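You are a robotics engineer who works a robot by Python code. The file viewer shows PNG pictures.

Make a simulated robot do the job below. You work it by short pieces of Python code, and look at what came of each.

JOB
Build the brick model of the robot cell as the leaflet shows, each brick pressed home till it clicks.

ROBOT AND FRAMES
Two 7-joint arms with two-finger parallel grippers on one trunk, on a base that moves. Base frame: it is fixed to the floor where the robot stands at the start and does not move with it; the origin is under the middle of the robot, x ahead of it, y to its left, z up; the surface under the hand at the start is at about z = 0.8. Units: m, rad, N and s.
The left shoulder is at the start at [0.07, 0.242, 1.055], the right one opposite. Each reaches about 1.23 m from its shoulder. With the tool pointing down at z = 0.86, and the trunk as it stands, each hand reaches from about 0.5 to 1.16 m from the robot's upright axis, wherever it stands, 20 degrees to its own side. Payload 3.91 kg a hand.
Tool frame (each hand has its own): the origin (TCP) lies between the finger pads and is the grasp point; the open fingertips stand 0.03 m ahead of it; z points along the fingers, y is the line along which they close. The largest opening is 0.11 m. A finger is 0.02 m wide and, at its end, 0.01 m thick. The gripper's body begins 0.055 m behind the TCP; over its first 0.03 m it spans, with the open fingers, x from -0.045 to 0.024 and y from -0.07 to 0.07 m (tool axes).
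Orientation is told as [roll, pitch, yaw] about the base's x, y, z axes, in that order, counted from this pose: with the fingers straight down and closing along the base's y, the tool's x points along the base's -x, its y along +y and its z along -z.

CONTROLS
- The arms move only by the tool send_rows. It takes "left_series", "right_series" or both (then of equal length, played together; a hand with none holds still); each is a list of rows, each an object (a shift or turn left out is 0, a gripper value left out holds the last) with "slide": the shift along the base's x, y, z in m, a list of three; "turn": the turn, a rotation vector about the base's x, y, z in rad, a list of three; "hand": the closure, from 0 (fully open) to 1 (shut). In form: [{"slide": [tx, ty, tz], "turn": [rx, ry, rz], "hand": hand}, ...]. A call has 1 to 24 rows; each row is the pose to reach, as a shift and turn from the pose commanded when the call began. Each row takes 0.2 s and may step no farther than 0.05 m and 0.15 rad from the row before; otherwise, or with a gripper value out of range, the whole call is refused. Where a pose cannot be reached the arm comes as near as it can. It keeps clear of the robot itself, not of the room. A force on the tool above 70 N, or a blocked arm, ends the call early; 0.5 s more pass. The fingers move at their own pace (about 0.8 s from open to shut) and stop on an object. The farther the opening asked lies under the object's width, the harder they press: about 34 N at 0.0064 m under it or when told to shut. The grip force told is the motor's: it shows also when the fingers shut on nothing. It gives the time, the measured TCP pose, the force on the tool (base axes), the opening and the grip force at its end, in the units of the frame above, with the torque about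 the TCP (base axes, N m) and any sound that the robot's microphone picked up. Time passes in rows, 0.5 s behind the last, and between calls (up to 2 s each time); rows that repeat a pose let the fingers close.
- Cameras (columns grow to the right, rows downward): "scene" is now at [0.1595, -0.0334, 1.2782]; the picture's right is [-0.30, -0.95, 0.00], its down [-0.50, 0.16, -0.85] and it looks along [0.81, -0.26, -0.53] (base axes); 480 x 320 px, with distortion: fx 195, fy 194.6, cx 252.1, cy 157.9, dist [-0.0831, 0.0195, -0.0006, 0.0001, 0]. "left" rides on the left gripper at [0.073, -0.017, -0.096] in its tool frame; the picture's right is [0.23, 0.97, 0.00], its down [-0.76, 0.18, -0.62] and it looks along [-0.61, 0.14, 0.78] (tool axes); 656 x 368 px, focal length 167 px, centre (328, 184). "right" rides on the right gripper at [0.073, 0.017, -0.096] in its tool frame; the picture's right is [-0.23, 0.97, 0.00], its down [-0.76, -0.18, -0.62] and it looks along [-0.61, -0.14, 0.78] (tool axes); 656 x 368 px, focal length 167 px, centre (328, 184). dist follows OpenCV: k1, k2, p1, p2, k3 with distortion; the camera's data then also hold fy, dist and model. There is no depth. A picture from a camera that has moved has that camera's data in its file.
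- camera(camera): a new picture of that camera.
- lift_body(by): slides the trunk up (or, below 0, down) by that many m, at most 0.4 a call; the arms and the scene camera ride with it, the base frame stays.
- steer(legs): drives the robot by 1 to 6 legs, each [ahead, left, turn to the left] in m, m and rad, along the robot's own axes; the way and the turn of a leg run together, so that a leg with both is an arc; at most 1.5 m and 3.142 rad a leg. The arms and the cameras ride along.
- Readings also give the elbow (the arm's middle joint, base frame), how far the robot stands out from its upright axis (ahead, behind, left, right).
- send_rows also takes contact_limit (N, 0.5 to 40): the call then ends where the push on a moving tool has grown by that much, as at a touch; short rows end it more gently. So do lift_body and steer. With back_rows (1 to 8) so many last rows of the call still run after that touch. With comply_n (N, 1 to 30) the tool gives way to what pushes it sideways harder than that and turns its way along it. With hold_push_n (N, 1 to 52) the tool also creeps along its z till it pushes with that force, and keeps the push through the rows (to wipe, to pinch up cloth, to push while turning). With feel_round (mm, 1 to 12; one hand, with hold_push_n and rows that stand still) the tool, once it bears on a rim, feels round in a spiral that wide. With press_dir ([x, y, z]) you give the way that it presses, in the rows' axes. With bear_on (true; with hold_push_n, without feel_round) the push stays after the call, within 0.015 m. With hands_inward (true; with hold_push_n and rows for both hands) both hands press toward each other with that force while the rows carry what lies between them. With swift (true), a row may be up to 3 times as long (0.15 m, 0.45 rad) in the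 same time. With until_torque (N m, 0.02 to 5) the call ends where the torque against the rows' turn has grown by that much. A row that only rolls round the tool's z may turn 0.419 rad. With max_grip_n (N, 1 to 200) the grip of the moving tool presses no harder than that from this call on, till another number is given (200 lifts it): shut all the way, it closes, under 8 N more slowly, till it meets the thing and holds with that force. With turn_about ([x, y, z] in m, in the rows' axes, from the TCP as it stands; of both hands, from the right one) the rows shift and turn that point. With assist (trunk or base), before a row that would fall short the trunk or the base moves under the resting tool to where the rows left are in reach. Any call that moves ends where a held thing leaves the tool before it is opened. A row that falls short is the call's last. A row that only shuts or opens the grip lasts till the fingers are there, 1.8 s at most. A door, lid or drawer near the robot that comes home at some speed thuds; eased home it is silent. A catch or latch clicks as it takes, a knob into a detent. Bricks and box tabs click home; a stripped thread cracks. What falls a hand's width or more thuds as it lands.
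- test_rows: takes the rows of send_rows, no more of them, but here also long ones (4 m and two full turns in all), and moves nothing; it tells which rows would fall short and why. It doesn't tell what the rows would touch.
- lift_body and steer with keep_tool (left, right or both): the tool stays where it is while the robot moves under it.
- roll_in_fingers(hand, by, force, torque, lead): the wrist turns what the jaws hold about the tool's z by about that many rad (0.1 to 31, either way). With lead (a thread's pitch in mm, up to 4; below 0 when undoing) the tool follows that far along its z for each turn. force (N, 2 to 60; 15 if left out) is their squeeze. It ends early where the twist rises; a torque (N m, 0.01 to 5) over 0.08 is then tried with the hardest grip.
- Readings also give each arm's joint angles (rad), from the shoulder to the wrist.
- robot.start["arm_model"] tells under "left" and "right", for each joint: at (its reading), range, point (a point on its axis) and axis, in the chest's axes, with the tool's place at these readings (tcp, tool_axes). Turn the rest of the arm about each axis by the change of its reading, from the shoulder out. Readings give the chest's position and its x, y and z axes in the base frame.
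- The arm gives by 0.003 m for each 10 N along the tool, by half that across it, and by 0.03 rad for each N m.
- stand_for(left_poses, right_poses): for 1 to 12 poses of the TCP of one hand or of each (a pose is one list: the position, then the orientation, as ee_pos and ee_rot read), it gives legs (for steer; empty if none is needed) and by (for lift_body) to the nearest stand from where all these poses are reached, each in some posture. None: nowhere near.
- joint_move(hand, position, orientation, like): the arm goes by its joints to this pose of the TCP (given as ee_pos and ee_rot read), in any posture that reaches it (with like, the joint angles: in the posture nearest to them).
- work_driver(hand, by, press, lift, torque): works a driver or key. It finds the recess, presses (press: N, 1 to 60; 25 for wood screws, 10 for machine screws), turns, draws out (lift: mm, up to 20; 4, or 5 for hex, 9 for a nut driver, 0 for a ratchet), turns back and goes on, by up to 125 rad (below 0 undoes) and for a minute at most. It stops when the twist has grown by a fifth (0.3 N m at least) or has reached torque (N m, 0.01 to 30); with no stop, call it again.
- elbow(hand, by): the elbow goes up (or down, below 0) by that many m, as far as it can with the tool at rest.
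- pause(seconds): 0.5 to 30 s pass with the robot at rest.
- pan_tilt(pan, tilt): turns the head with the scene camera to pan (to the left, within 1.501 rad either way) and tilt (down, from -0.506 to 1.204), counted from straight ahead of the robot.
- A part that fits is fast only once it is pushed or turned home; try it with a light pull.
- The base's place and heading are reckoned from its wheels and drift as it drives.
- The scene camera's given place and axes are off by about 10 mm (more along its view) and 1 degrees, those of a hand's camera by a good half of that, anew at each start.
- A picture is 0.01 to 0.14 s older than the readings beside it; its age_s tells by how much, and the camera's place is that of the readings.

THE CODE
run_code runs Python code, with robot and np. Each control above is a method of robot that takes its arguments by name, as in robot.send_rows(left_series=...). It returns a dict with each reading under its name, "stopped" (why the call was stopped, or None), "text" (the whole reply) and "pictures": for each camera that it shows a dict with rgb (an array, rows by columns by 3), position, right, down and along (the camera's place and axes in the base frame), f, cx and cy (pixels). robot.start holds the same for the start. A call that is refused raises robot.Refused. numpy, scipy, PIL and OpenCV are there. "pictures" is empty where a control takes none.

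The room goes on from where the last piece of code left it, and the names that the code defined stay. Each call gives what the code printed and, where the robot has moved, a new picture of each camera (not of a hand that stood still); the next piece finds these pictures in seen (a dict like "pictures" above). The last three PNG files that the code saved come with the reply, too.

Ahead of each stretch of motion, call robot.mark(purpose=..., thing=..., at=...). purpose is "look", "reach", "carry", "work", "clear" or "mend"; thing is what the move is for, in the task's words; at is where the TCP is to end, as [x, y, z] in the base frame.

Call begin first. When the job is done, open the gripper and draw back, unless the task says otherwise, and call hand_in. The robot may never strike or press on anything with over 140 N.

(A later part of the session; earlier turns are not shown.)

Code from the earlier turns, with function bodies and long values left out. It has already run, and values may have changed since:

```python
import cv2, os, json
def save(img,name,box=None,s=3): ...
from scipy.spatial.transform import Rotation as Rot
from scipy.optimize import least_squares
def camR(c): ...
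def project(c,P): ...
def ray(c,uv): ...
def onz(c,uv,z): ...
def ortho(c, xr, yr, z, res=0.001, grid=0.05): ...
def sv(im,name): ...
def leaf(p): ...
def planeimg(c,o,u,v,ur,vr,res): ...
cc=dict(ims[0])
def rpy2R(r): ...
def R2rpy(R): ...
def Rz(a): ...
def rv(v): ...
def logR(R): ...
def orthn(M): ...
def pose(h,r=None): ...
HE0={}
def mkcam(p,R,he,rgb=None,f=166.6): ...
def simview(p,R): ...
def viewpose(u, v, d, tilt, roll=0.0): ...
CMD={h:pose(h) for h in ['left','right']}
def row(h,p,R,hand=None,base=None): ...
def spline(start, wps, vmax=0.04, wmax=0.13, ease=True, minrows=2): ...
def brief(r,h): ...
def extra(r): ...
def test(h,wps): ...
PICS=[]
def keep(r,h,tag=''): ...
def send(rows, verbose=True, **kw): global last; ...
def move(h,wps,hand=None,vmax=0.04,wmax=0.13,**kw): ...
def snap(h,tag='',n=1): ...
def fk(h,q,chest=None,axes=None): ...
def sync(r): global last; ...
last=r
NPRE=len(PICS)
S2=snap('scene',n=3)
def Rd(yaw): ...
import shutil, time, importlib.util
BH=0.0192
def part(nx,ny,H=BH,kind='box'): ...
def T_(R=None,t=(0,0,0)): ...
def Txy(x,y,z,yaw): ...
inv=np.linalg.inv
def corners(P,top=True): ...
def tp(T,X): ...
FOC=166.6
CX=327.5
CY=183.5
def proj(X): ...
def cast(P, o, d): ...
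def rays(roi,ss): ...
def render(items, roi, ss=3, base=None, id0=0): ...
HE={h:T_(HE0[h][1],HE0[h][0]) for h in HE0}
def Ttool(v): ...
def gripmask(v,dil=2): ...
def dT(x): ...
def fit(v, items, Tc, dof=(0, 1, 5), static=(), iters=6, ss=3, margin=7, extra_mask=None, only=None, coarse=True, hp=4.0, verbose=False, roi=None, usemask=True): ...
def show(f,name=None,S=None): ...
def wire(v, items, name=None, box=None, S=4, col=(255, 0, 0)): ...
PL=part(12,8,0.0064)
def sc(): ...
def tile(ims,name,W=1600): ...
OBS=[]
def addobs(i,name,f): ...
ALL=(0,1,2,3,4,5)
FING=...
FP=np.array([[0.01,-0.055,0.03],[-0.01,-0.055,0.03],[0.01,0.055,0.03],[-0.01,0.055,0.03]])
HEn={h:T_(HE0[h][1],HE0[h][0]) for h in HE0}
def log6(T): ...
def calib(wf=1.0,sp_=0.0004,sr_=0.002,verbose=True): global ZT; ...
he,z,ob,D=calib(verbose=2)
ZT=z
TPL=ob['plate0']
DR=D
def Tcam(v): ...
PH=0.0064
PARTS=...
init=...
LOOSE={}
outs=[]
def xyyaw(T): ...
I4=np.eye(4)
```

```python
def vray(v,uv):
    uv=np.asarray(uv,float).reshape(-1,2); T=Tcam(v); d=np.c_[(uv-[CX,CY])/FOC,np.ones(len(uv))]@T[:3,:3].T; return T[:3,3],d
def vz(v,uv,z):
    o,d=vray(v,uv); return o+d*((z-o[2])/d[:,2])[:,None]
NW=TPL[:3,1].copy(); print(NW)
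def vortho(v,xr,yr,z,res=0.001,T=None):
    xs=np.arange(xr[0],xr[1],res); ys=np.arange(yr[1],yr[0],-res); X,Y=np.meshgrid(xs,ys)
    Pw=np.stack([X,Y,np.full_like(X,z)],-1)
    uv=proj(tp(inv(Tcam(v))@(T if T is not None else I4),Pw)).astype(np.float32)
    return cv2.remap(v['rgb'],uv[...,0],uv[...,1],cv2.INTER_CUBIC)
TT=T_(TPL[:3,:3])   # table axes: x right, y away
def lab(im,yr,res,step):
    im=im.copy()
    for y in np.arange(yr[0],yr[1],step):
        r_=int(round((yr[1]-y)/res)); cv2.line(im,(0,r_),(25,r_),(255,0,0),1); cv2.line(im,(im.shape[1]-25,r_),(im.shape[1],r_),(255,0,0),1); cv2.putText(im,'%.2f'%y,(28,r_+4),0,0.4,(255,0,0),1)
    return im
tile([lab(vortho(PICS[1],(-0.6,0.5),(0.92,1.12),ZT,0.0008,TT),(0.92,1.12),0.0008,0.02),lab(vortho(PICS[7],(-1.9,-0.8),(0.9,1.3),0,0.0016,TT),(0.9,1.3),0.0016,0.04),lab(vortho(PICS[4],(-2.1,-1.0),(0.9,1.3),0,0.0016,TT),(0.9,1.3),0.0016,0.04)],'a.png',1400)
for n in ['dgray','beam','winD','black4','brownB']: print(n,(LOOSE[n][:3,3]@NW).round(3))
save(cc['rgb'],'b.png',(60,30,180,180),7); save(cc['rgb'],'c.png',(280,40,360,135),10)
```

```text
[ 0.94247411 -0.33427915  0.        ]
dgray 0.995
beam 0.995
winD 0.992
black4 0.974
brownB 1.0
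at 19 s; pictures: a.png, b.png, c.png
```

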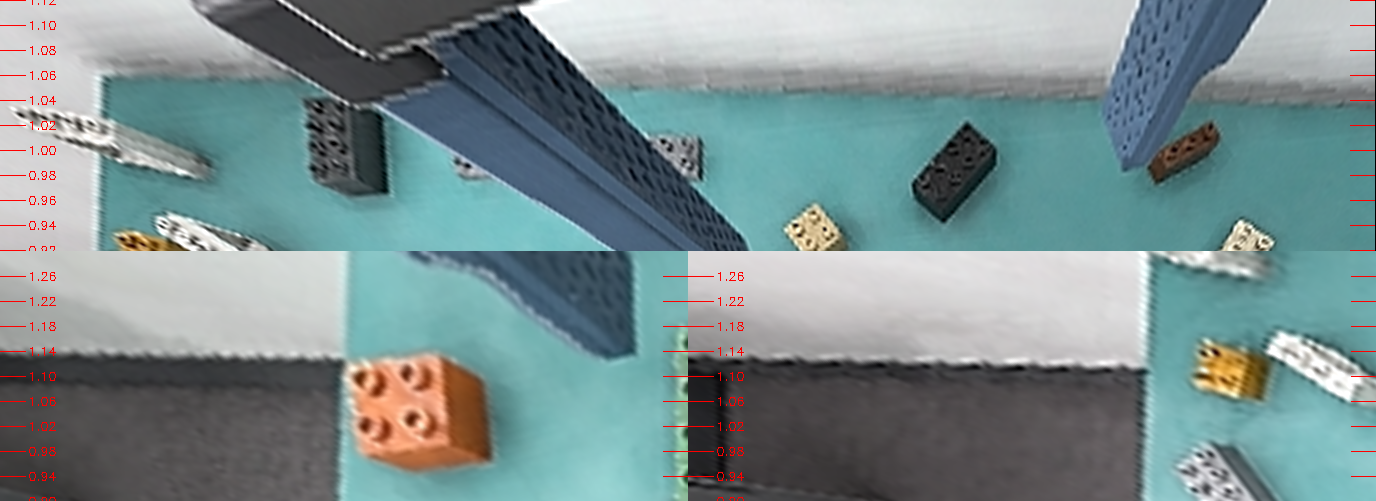

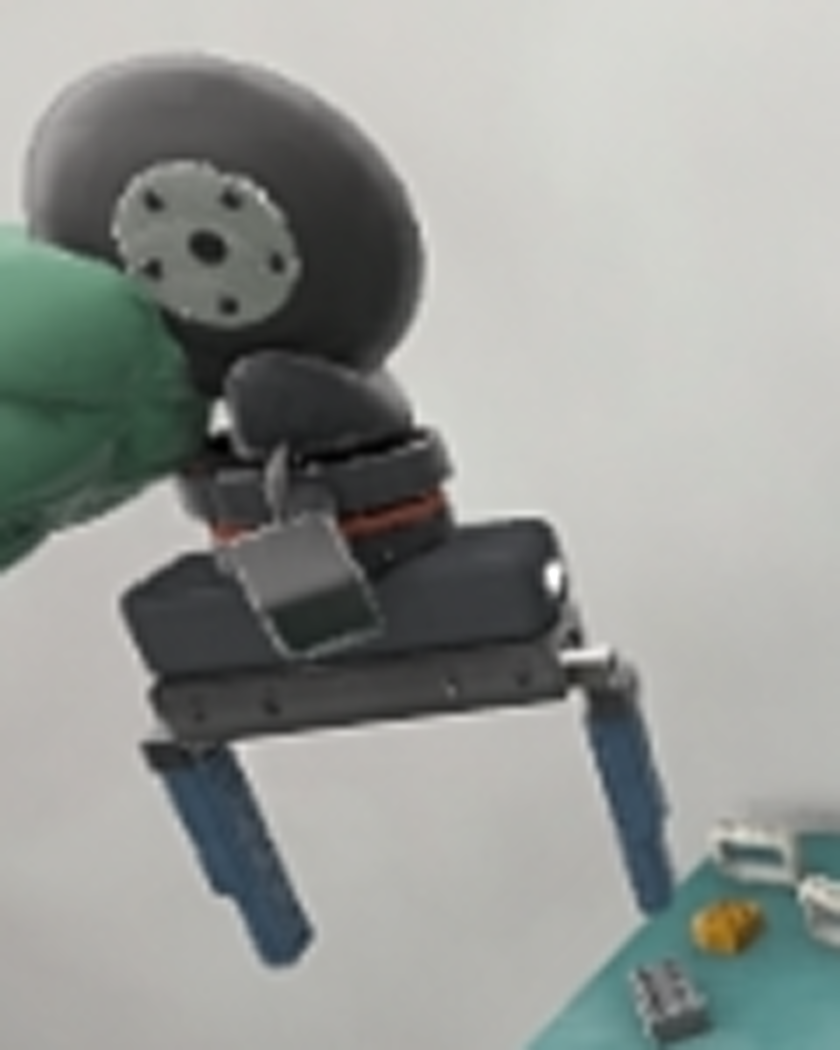

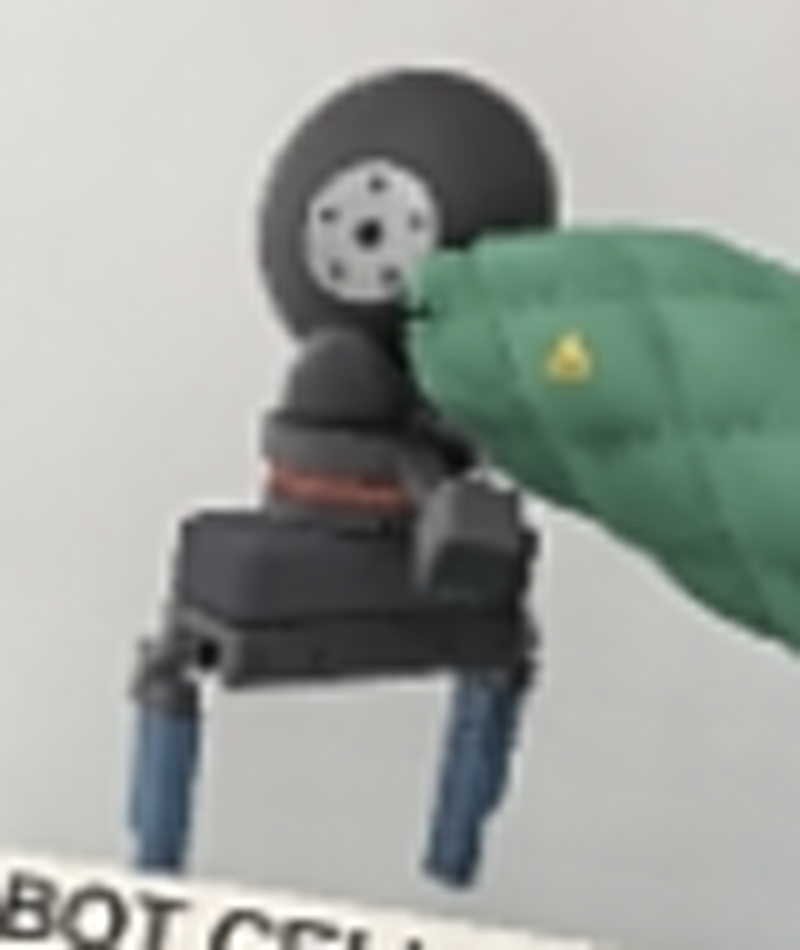

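```python
def gp(w): return 1-w/0.11
def wrap(a): return (a+np.pi)%(2*np.pi)-np.pi
def yawof(R): return np.arctan2(R[1,1]*0-R[0,1],R[1,1])
def corr(h,p,R):
    pm,Rm=pose(h); return np.asarray(p)+CMD[h][0]-pm, CMD[h][1]@Rm.T@R
def grasp_pose(Tb,ayaw,tip,off=(0,0)):
    # ayaw: tool yaw relative to the brick's yaw; tip: fingertips above the brick's bottom; off in brick axes
    return tp(Tb,[off[0],off[1],tip+0.03]), Rd(xyyaw(Tb)[2]+ayaw)
def neighbours(v,skip=()):
    Ti=inv(Tcam(v)); out=[]
    for n,T in LOOSE.items():
        if n in skip: continue
        X=tp(Ti@T,corners(PARTS[n]))
        if X[:,2].min()>0.03: out.append((PARTS[n],Ti@T))
    return out
def measure(h,n,name='a.png',cal=True):
    v=snap(h,'pick_'+n,3); Ti=inv(Tcam(v))
    f=fit(v,[(PARTS[n],I4)],Ti@LOOSE[n],iters=6,static=neighbours(v,[n]))
    T=Tcam(v)@f['T']; d=xyyaw(T)-xyyaw(LOOSE[n])
    f6=fit(v,[(PARTS[n],I4)],f['T'],dof=(0,1,2,5),iters=6,coarse=False,static=neighbours(v,[n]))
    T6=Tcam(v)@f6['T']
    print(n,'at',T[:3,3].round(4),'yaw %.1f'%np.degrees(xyyaw(T)[2]),'moved',(d[:2]*1000).round(1),round(np.degrees(wrap(d[2])),1),'rel %.2f'%f['rel'],'| free z',T6[:3,3].round(4),'%.1f'%np.degrees(xyyaw(T6)[2]),'rel %.2f'%f6['rel'])
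    if cal: addobs(len(PICS)-1,n,f6)
    LOOSE[n]=T
    if name: show(f6,name)
    return v,f,f6
p,R=grasp_pose(LOOSE['dgray'],0,0.0065)
robot.mark(purpose='reach',thing='dark grey 2x4 brick',at=p.tolist())
r=move('left',[(np.array([0.95,-0.015,0.93]),R),(p+[0,0,0.04],R)],hand=gp(0.052))
print(CMD['left'][0].round(4))
v,f,f6=measure('left','dgray')
```

```text
left t=20.9 pos=[1.0403, -0.0405, 0.8759] rot=[-0.001, -0.001, -0.267] F=[0.3, -0.6, 0.5] T=[0.02, 0.0, 0.01] open=0.0515 grip=0.0 stop=None
  >> left joints allow a turn about the tool's z of: [0.524, -5.585]
[ 1.0413 -0.0417  0.8754]
dgray at [ 1.0381 -0.0407  0.7989] yaw -12.6 moved [-3.2  1. ] 2.6 rel 0.72 | free z [ 1.0385 -0.0402  0.7974] -11.2 rel 0.71
at 21 s; pictures: scene, left, a.png
```

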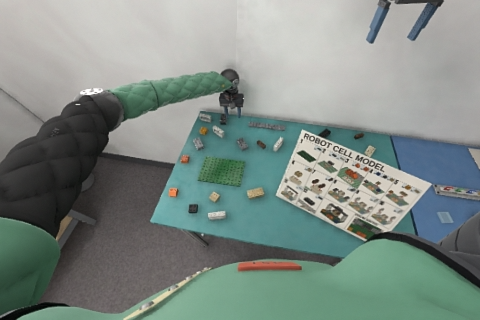

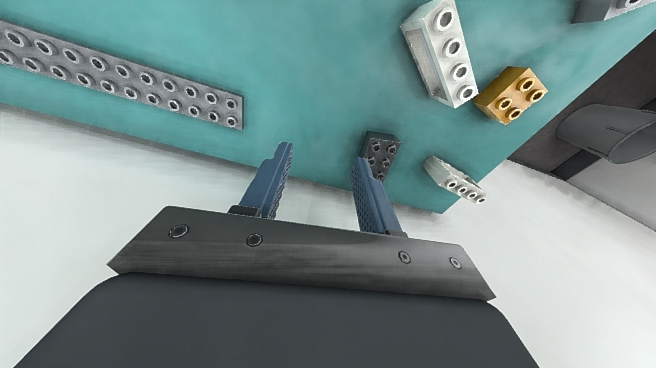

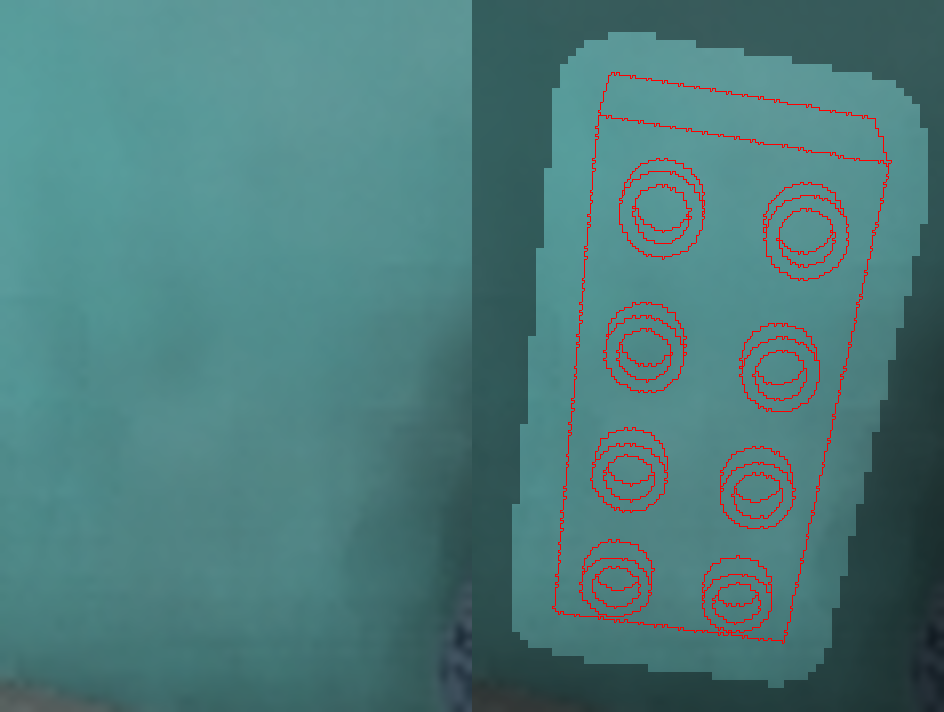

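```python
OBS.pop(); LOOSE['dgray']=Txy(1.0413,-0.0417,ZT,np.radians(-15.2))
wire(v,neighbours(v),'a.png',(0,0,656,260),2)
print(v['cam']['position'],v['cam']['age_s'],Tcam(v)[:3,3])
S3=snap('scene',n=3); save(S3['rgb'],'b.png',(170,60,320,200),7); save(S2['rgb'],'c.png',(170,60,320,200),7)
print(last['text'])
```

```text
[ 0.9664 -0.0376  0.9721] 0.024 [ 0.96759481 -0.03467597  0.96871154]
time: 20.9
left_ee_pos: [1.0403, -0.0405, 0.8759]
left_ee_rot: [-0.001, -0.001, -0.267]
left_force: [0.3, -0.6, 0.5]
left_torque: [0.02, 0.0, 0.01]
left_opening: 0.0515
left_grasp_force: 0.0
left_joint angles: [1.286, 0.183, -1.723, 1.112, -1.747, 1.258, -2.435]
left_elbow: [0.7325, 0.3345, 1.2304]
right_ee_pos: [0.7208, -0.431, 1.3754]
right_ee_rot: [0.002, 0.002, 0.003]
right_force: [-0.3, 0.0, 0.3]
right_torque: [0.01, -0.02, -0.03]
right_opening: 0.1099
right_grasp_force: 0.1
right_joint angles: [1.326, 1.356, -0.892, 2.149, -1.374, 1.962, -2.33]
right_elbow: [0.3664, -0.7323, 1.3773]
left joints allow a turn about the tool's z of: [0.524, -5.585]
trunk travel left (down, up): [-0.829, 0.111]
robot x, y, heading: [0.1473, 0.0289, -0.001]
stands out: [0.955, 0.27, 0.39, 0.862]
chest position: [0.1614, 0.0236, 1.3856]
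chest axes: [[0.9999, 0.0039, -0.0096], [-0.0038, 1.0, 0.0044], [0.0096, -0.0044, 0.9999]]
head pan, tilt: [-0.201, 0.998]
at 21 s; pictures: a.png, b.png, c.png
```

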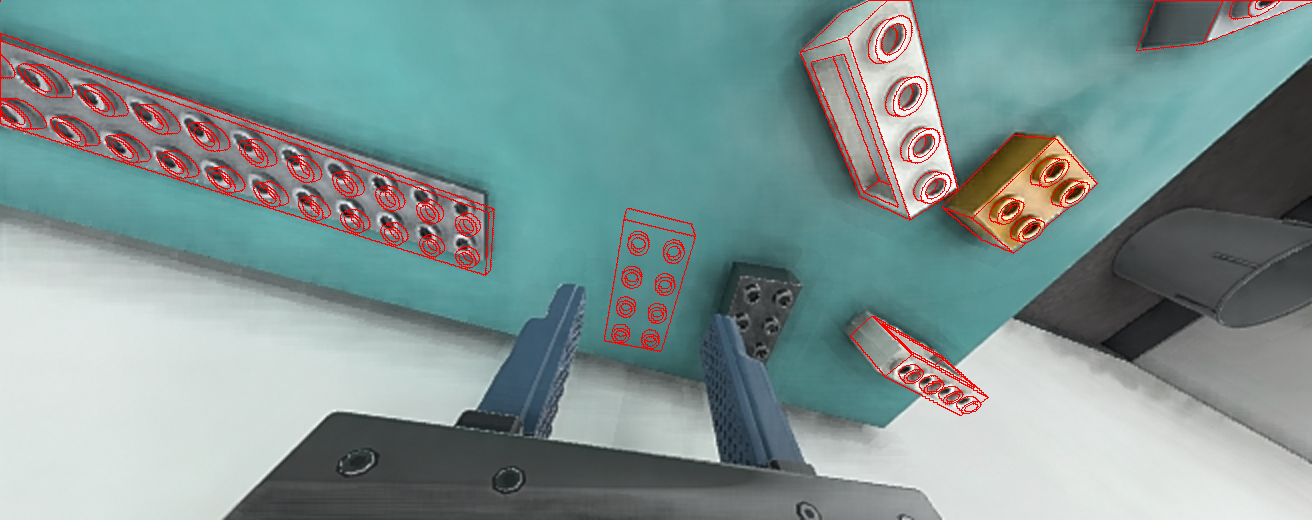

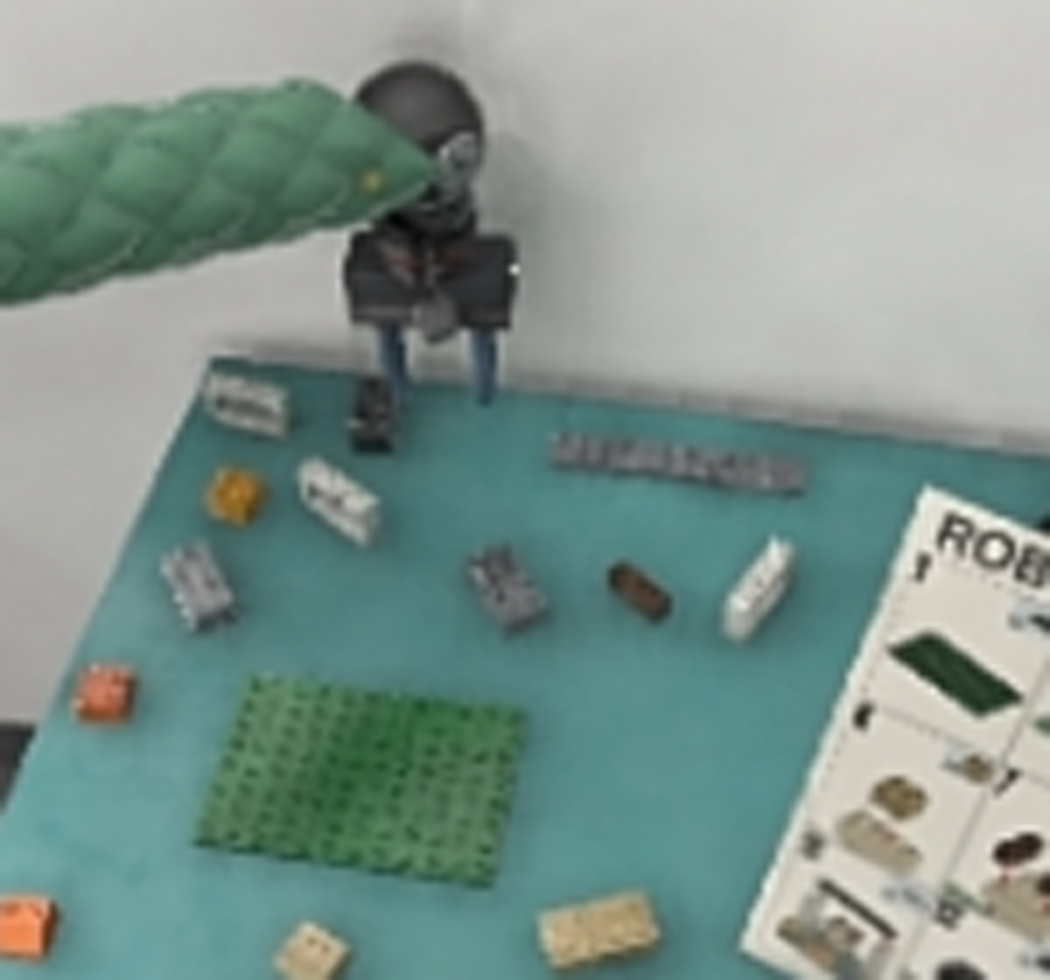

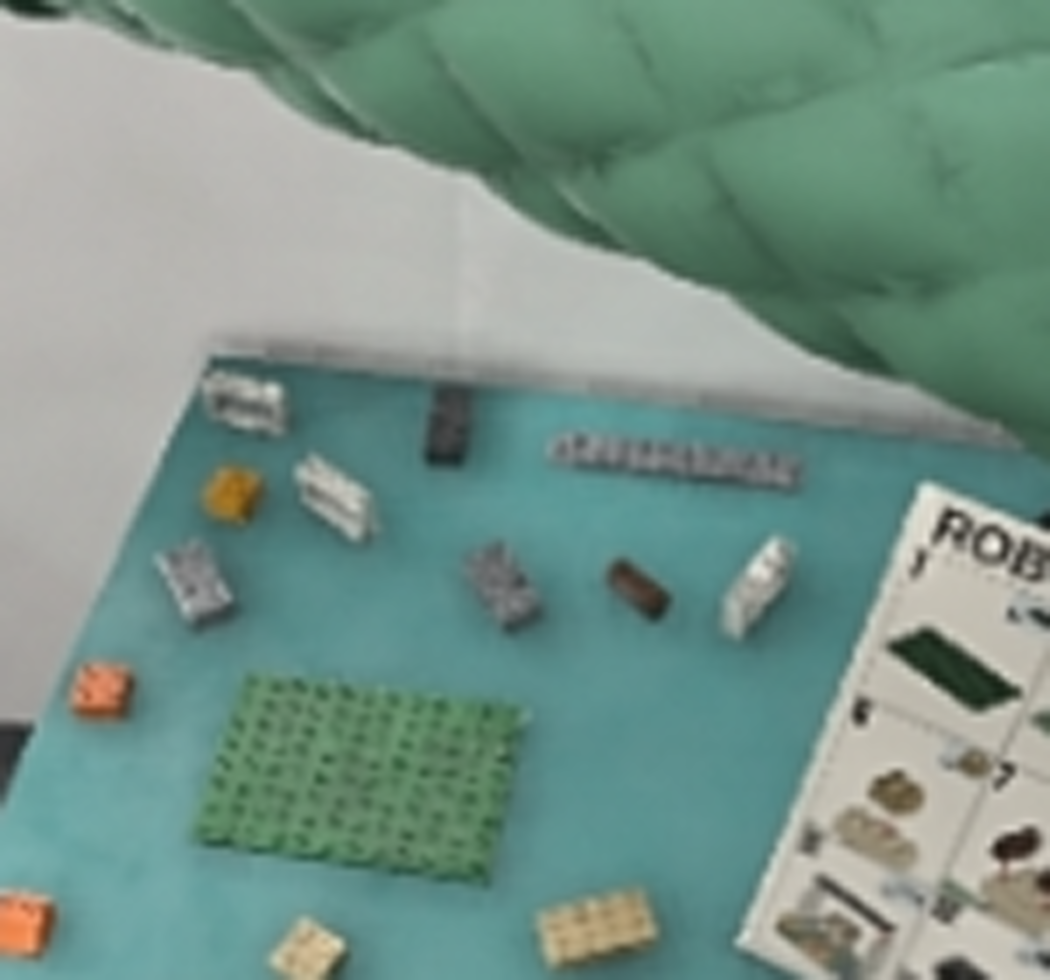

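```python
q=vz(v,[(380,155)],ZT+0.02)[0]; print(q)
LOOSE['dgray']=Txy(q[0],q[1],ZT,np.radians(-15))
v,f,f6=measure('left','dgray')
iv=len(PICS)-1; outs=[show(f6,S=7)]
for n in ['winC','gold','beam','winD']:
    f=fit(v,[(PARTS[n],I4)],inv(Tcam(v))@LOOSE[n],static=neighbours(v,[n]))
    f6=fit(v,[(PARTS[n],I4)],f['T'],dof=(0,1,2,5) if n!='beam' else ALL,static=neighbours(v,[n]),coarse=False)
    T=Tcam(v)@f['T']; T6=Tcam(v)@f6['T']; print(n,T[:3,3].round(4),np.degrees(xyyaw(T)[2]).round(1),round(f['rel'],2),T6[:3,3].round(4),Rot.from_matrix(T6[:3,:3]).as_euler('xyz').round(4),round(f6['rel'],2))
    LOOSE[n]=T
    if n in('gold','beam'): addobs(iv,n,f6)
    outs.append(show(f6,S=3 if n=='beam' else 4))
tile(outs,'a.png')
```

```text
[1.05273951 0.01678192 0.81891427]
dgray at [1.0556 0.0149 0.7989] yaw -12.2 moved [ 2.8 -1.8] 2.8 rel 0.90 | free z [1.0554 0.0155 0.7987] -10.5 rel 0.89
winC [0.9753 0.0461 0.7989] 38.6 0.36 [0.9753 0.0465 0.7983] [0.     0.     0.6738] 0.35
gold [1.0047 0.1215 0.7989] 58.3 0.36 [1.0048 0.1221 0.7983] [0.    0.    1.017] 0.35
beam [ 0.9796 -0.2063  0.7989] 70.3 0.46 [ 0.9796 -0.2061  0.7992] [-0.0015  0.0046  1.2247] 0.41
winD [1.0917 0.1117 0.7989] 60.5 0.74 [1.0917 0.1117 0.7989] [0.     0.     1.0574] 0.74
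at 21 s; pictures: a.png
```

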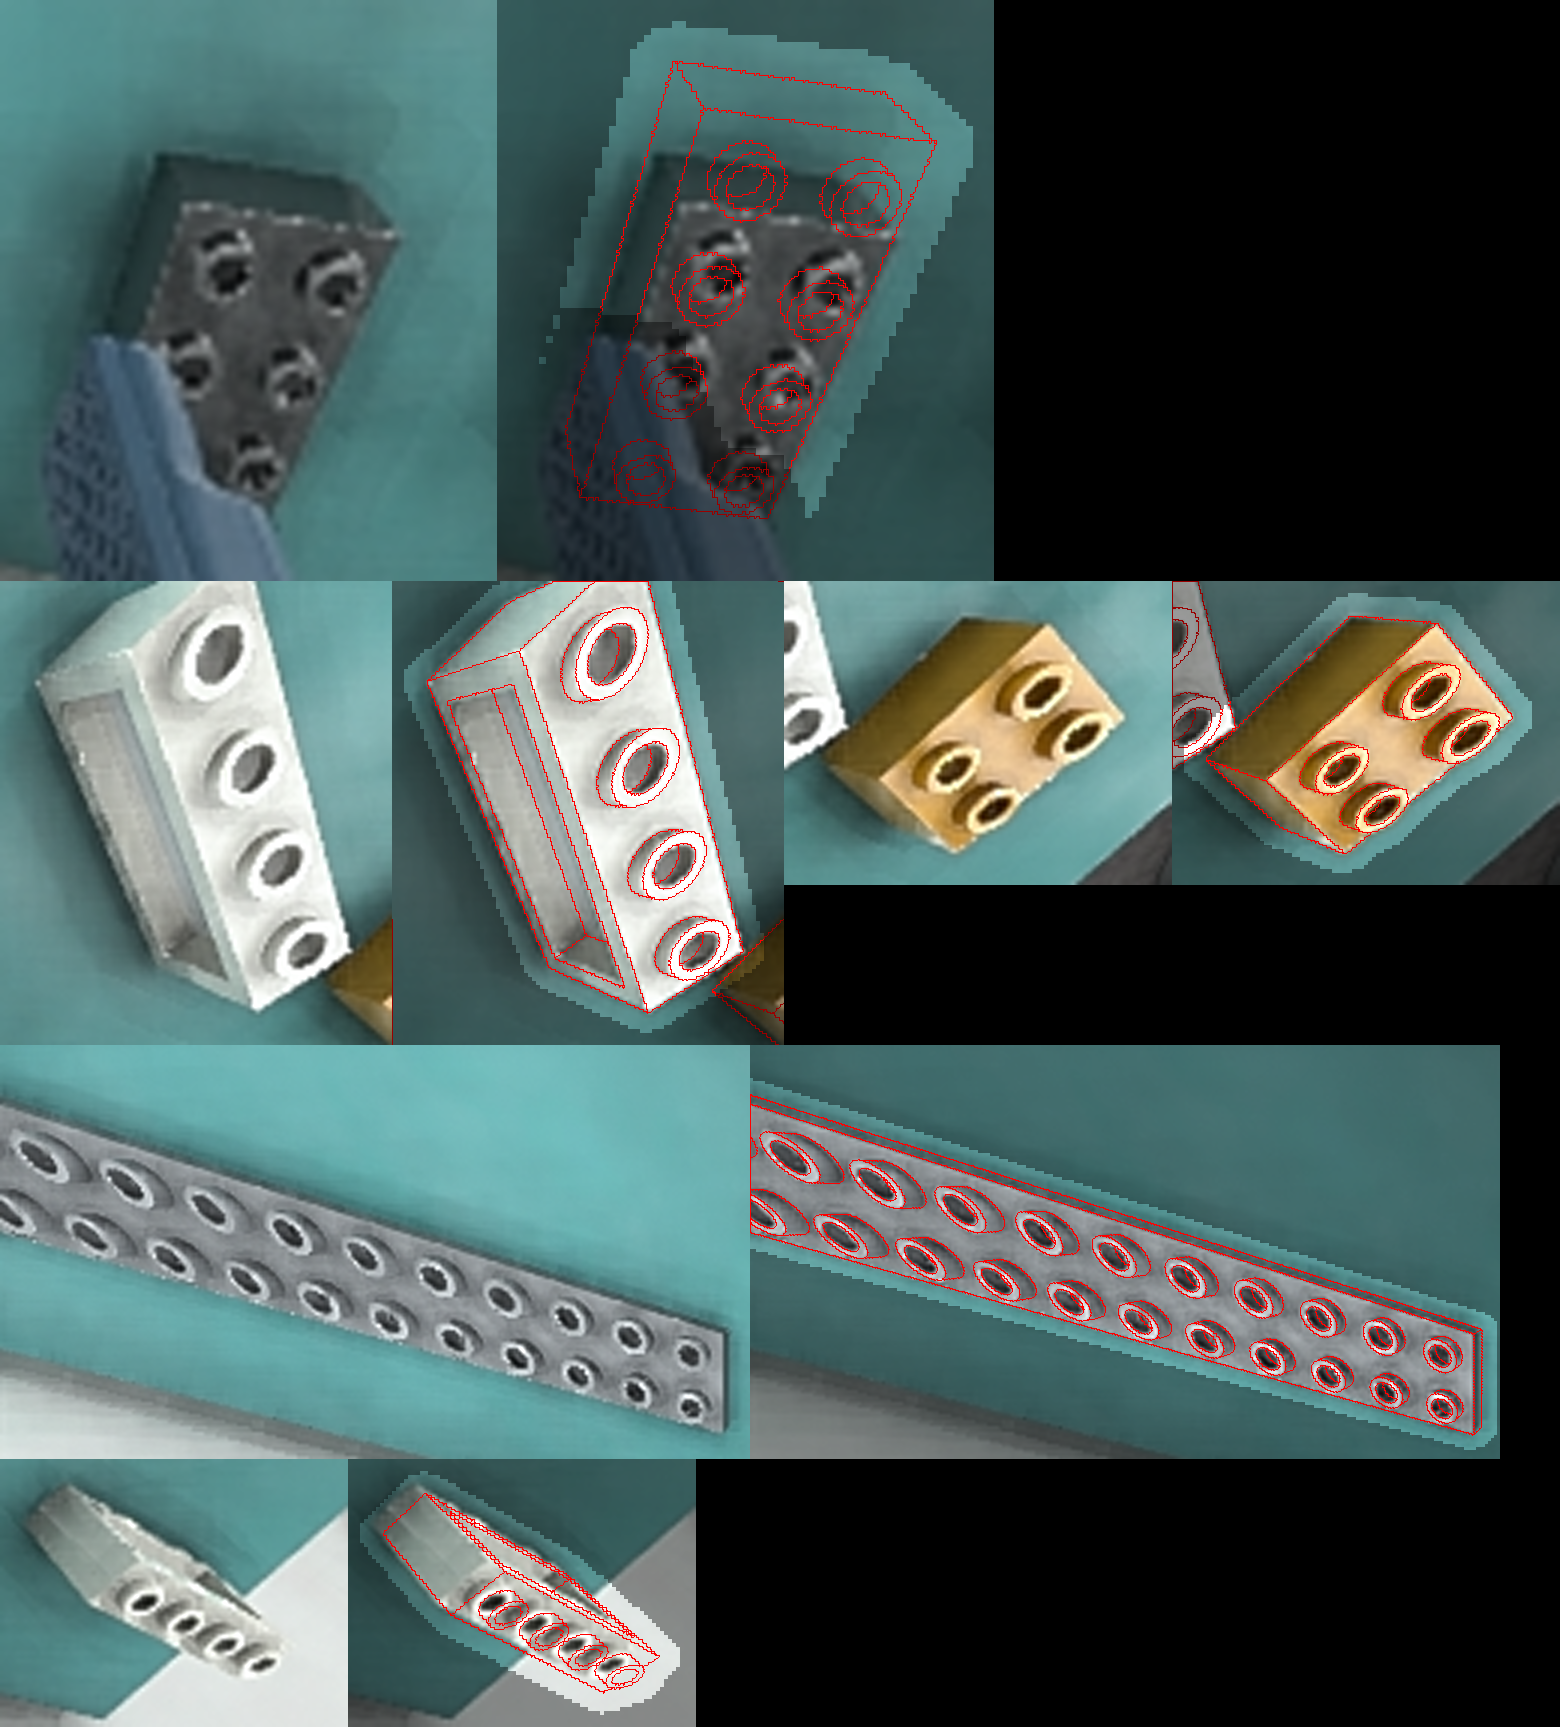

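```python
OBS=[o for o in OBS if o['name']!='dgray']
def multistart(v,n,T0,offs,**kw):
    best=None
    for dx,dy,da in offs:
        f=fit(v,[(PARTS[n],I4)],inv(Tcam(v))@T0@Txy(dx,dy,0,da),static=neighbours(v,[n]),**kw)
        if best is None or f['rel']<best['rel']: best=f
    return best
f=multistart(v,'dgray',LOOSE['dgray'],[(0.012,0,-0.05),(0.016,0,-0.05),(0.014,-0.002,0)])
LOOSE['dgray']=Tcam(v)@f['T']; print(xyyaw(LOOSE['dgray']),f['rel'],LOOSE['dgray'][:3,3]@NW); o1=show(f,S=7)
f=multistart(v,'winD',LOOSE['winD'],[(a,b,c_) for a in(-0.008,0) for b in (0,0.003) for c_ in(-0.08,0.05)])
LOOSE['winD']=Tcam(v)@f['T']; print(xyyaw(LOOSE['winD']),f['rel']); tile([o1,show(f,S=6)],'a.png')
```

```text
[ 1.06772883  0.0134093  -0.20086892] 0.6117353336981528 1.0018243296629894
[1.08756131 0.10579762 1.05341694] 0.4978374562230499
at 21 s; pictures: a.png
```

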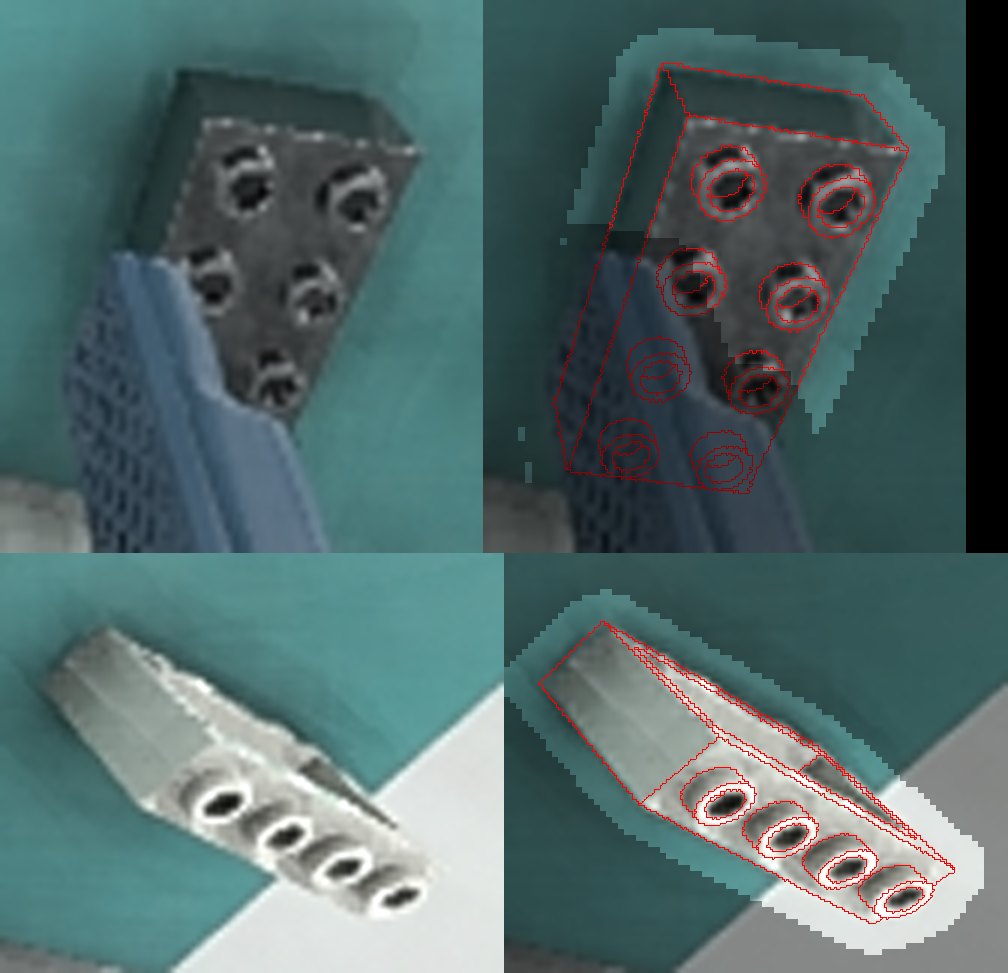

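```python
p,R=grasp_pose(LOOSE['dgray'],0,0.007)
robot.mark(purpose='reach',thing='dark grey 2x4 brick',at=p.tolist())
r=move('left',[corr('left',p+[0,0,0.03],R)],hand=gp(0.052),vmax=0.025)
v,f,f6=measure('left','dgray')
he,z,ob,D=calib()
```

```text
left t=22.7 pos=[1.0689, 0.015, 0.8649] rot=[0.001, 0.002, -0.198] F=[0.3, 0.3, 0.5] T=[-0.01, -0.03, -0.01] open=0.0515 grip=0.1 stop=None
  >> left joints allow a turn about the tool's z of: [0.524, -5.585]
dgray at [1.0693 0.0154 0.7989] yaw -11.4 moved [1.5 2. ] 0.1 rel 0.72 | free z [1.07   0.0155 0.7972] -11.4 rel 0.71
cost 22.8 n 47
L [-0.76  2.93  3.08 -8.51 -1.13  1.08] +- [0.65 0.54 0.82 1.45 1.38 2.42]
R [ 4.16 -3.3   4.21 -6.95  2.65  7.82] +- [0.64 0.48 0.79 1.35 1.41 2.08]
z [-1.22] +- [0.81]
drift [-1.83 -0.22  1.89] +- [0.6  1.42 1.73]
fingers [ 1.8 -0.7  0.5  0.4 -0.8 -1.3 -1.5  0.9 -0.7 -0.4 -0.2  1.9  0.5 -0.7
  0.1  0.8]
at 23 s; pictures: scene, left, a.png
```

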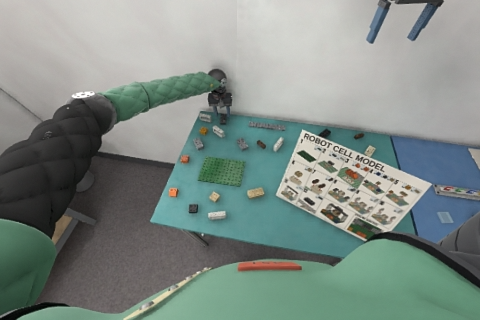

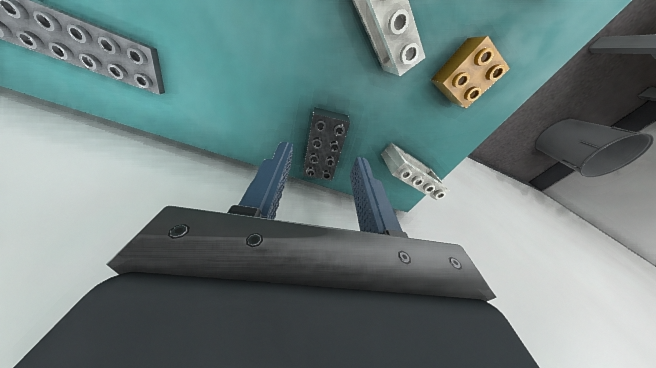

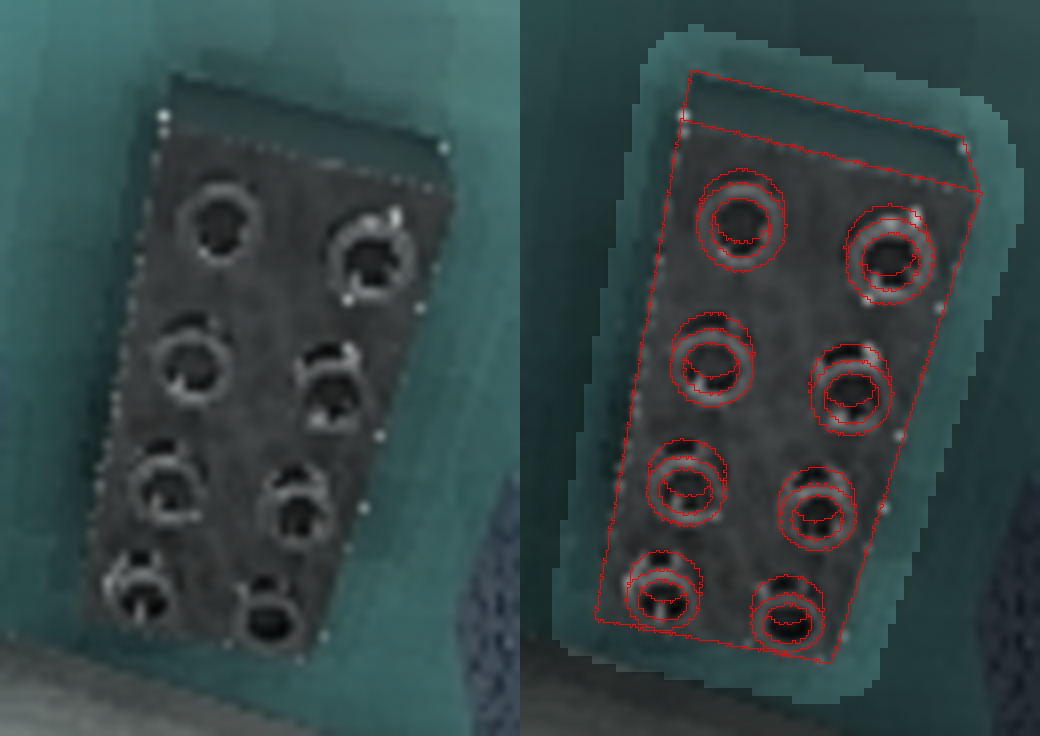

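```python
HE.update(he); ZT=z; TPL=ob['plate0']; DR=D
def grab(h,n,ayaw,tip,off=(0,0),w=None,**kw):
    p,R=grasp_pose(LOOSE[n],ayaw,tip,off); pc,Rc=corr(h,p,R)
    p0,Ra=CMD[h]
    mid_=(np.r_[pc[:2],p0[2]-0.35*(p0[2]-pc[2])],Rc)
    s=spline(CMD[h],[mid_,(pc,Rc)],0.016,0.08)
    rows=[(a,b,w) for a,b,_ in s]+[(pc,Rc,w),(pc,Rc,1.0)]
    return send({h:rows},**kw)
v,f,f6=measure('left','dgray',name=None,cal=False)
r=grab('left','dgray',0,0.007)
v=snap('left','held',3)
f=fit(v,[(PARTS['dgray'],I4)],inv(Tcam(v))@LOOSE['dgray'],dof=(0,1,2,5))
Th=HE['left']@f['T']; print(Th.round(4),f['rel'],(Tcam(v)@f['T']).round(4)); show(f,'a.png')
```

```text
dgray at [1.0693 0.0154 0.7989] yaw -11.3 moved [-0. -0.] 0.1 rel 0.71 | free z [1.07   0.0155 0.7973] -11.5 rel 0.70
left t=24.7 pos=[1.069, 0.0146, 0.8387] rot=[-0.001, 0.0, -0.198] F=[0.1, 0.8, 0.4] T=[0.01, 0.04, -0.04] open=0.0306 grip=34.1 stop=None
  >> left joints allow a turn about the tool's z of: [0.349, -5.585]
[[-1.00e+00  8.20e-03  0.00e+00 -6.00e-04]
 [ 8.20e-03  1.00e+00 -1.00e-03  1.00e-04]
 [-0.00e+00 -1.00e-03 -1.00e+00  3.88e-02]
 [ 0.00e+00  0.00e+00  0.00e+00  1.00e+00]] 0.750344400706545 [[ 0.982   0.1887 -0.      1.0696]
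 [-0.1887  0.982   0.      0.0145]
 [-0.      0.      1.      0.7999]
 [ 0.      0.      0.      1.    ]]
at 25 s; pictures: scene, left, a.png
```

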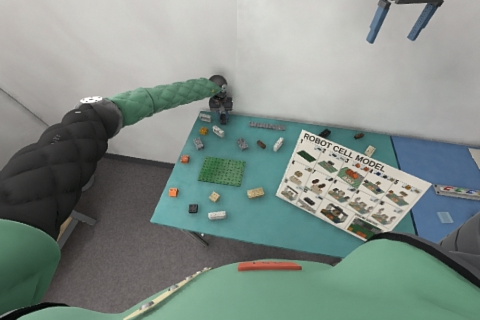

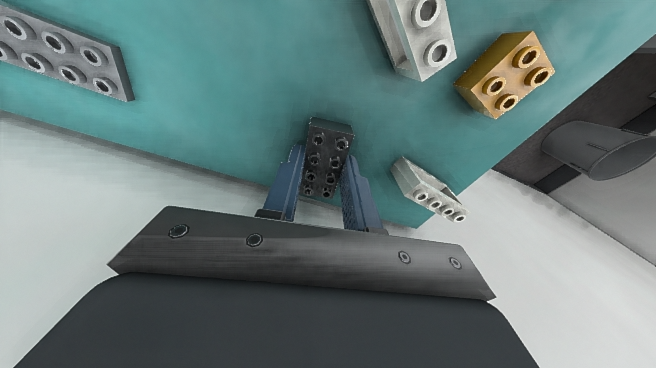

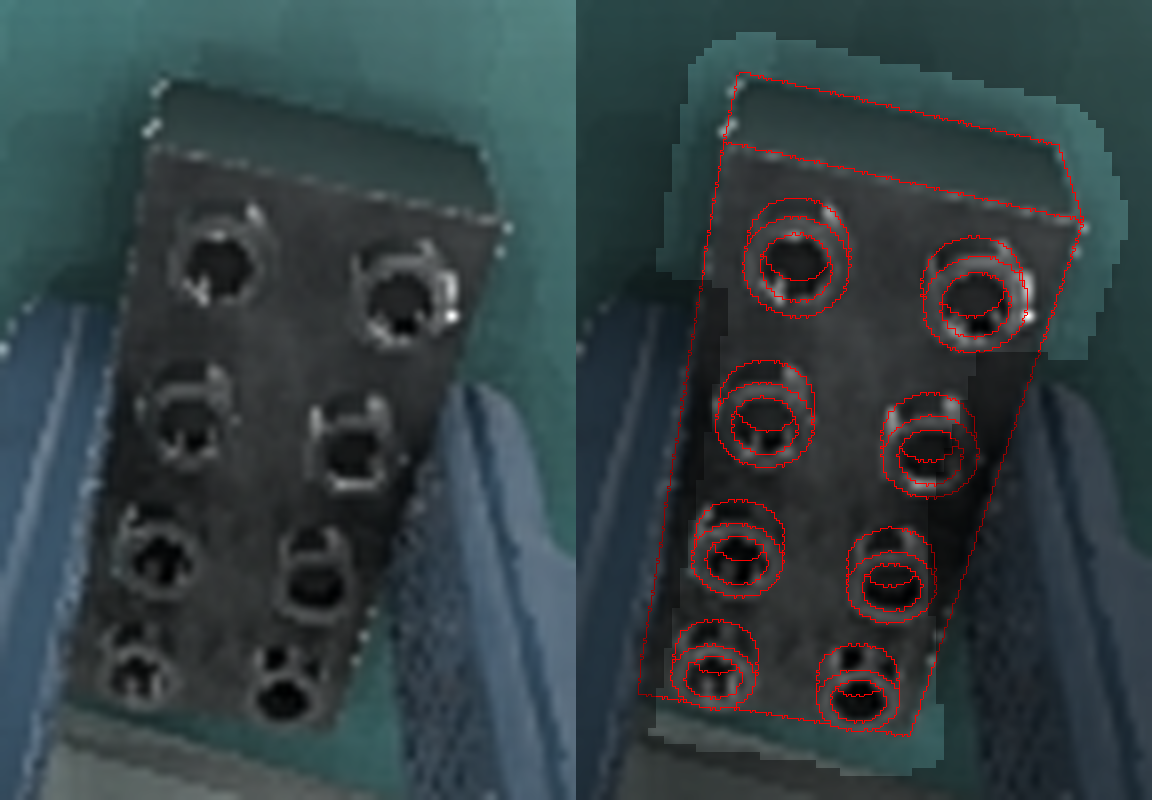

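```python
HELD={}; HELD['left']=Th
ASM={'plate':(PL,I4)}
def cell(i,j,z,yaw=0): return Txy((i-5.5)*0.016,(j-3.5)*0.016,z,yaw)
Z0=0.0064; h90=np.pi/2
GOAL=dict(dgray=cell(5.5,5.5,Z0),cream=cell(5.5,0.5,Z0),orange=cell(4.5,0.5,Z0+PH),slope=cell(6.5,0.5,Z0+PH),blue=cell(10.5,0.5,Z0),black=cell(0.5,0.5,Z0),tanA=cell(5.5,5.5,Z0+BH),
 gold=cell(0.5,0.5,Z0+BH),tan4=cell(5.5,5.5,Z0+2*BH),tanB=cell(5.5,5.5,Z0+3*BH),brownA=cell(4,5,Z0+3*BH,h90),brownB=cell(7,5,Z0+3*BH,h90),beam=cell(5.5,5.5,Z0+5*BH),black4=cell(5.5,5.5,Z0+5*BH+PH))
def place_pose(h,n,dz,yaw,flat=True):
    # tool pose that puts the held part dz above its goal; yaw: rough tool yaw wanted
    P=PARTS[n]; k=4 if (P['nx']==P['ny'] and P['kind']=='box') else (1 if P['kind']=='slope' else 2); best=None
    for s in range(k):
        Tg=TPL@GOAL[n]@Txy(0,0,dz,2*np.pi*s/k); T=Tg@inv(HELD[h]); e=abs(wrap(yawof(T[:3,:3])-yaw))
        if best is None or e<best[0]: best=(e,T,Tg)
    assert best[0]<0.3,best[0]
    return best[1][:3,3].copy(),best[1][:3,:3].copy()
def measure_place(h,n,name='a.png',cal=None,nav=3,R_=0.085,hdof=(0,1,2,5)):
    global TPL
    v=snap(h,'place_'+n,nav); Ti=inv(Tcam(v)); items=list(ASM.values())
    Th=inv(HE[h])@HELD[h]
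    c_=(TPL@GOAL[n])[:3,3]; q=proj(tp(Ti,[c_+[a,b,dz] for a in(-R_,R_) for b in(-R_,R_) for dz in (0,ZT-c_[2])]))
    qa=np.vstack([proj(tp(Ti@TPL@T,corners(P))) for P,T in items])
    roi=(int(max(1,q[:,0].min(),qa[:,0].min()-6)),int(max(1,q[:,1].min(),qa[:,1].min()-6)),int(min(655,q[:,0].max(),qa[:,0].max()+6)),int(min(235,q[:,1].max(),qa[:,1].max()+6)))
    nb=neighbours(v,[n])
    fa=fit(v,items,Ti@TPL,dof=(0,1,2,5),static=[(PARTS[n],Th)]+nb,roi=roi,iters=5,ss=2)
    fh=fit(v,[(PARTS[n],I4)],Th,dof=hdof,static=[(P,fa['T']@T) for P,T in items],iters=8)
    Tn=Tcam(v)@fa['T']; Hn=HE[h]@fh['T']
    print('plate',Tn[:3,3].round(4),'yaw %.2f'%np.degrees(xyyaw(Tn)[2]),'moved',((Tn[:3,3]-TPL[:3,3])*1000).round(1),'rel %.2f'%fa['rel'],'| held',(Hn[:3,3]*1000).round(1),'changed',(log6(inv(HELD[h])@Hn)*1000).round(1),'rel %.2f'%fh['rel'])
    TPL=Tn; HELD[h]=Hn
    d=inv(fa['T']@GOAL[n])@fh['T']; a=np.arctan2(d[1,0],d[0,0]); a=(a+np.pi/4)%(np.pi/2)-np.pi/4
    print('  part vs goal (goal axes) mm',(d[:3,3]*1000).round(2),'yaw deg %.2f'%np.degrees(a),'tilt deg',np.degrees(d[:2,2]).round(2))
    if name: tile([show(fa,S=max(1,min(4,800//fa['img'].shape[1]))),show(fh,S=5)],name)
    return v,fa,fh
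del LOOSE['dgray']
p,R=place_pose('left','dgray',0.014,1.23); print(p,yawof(R))
robot.mark(purpose='carry',thing='dark grey 2x4 brick',at=(p-[0,0,0.014]).tolist())
p0,Ra=CMD['left']
r=move('left',[(p0+[-0.012,0,0.06],Ra),(np.array([0.96,0.02,0.935]),Rd(0.3)),(p+[0.015,0,0.04],Rd(1.1)),(p,R)])
print(CMD['left'][0].round(4))
t0=time.time(); v,fa,fh=measure_place('left','dgray'); print(time.time()-t0)
```

```text
[0.78474223 0.04292391 0.85800373] 1.2219894859453855
left t=28.0 pos=[0.7849, 0.0437, 0.8588] rot=[0.003, -0.005, 1.217] F=[-0.9, 0.2, -0.3] T=[-0.01, 0.02, -0.01] open=0.0306 grip=33.9 stop=None
  >> left joints allow a turn about the tool's z of: [2.618, -4.189]
[0.7847 0.0429 0.858 ]
plate [0.7546 0.0549 0.7987] yaw -109.53 moved [-0.2  0.7 -0.1] rel 0.51 | held [-0.4  0.2 38.4] changed [-0.2  0.1  0.4 -0.  -0.   4.4] rel 0.51
  part vs goal (goal axes) mm [-0.23  0.04 15.32] yaw deg -0.02 tilt deg [0.29 0.23]
12.872303009033203
at 28 s; pictures: scene, left, a.png
```

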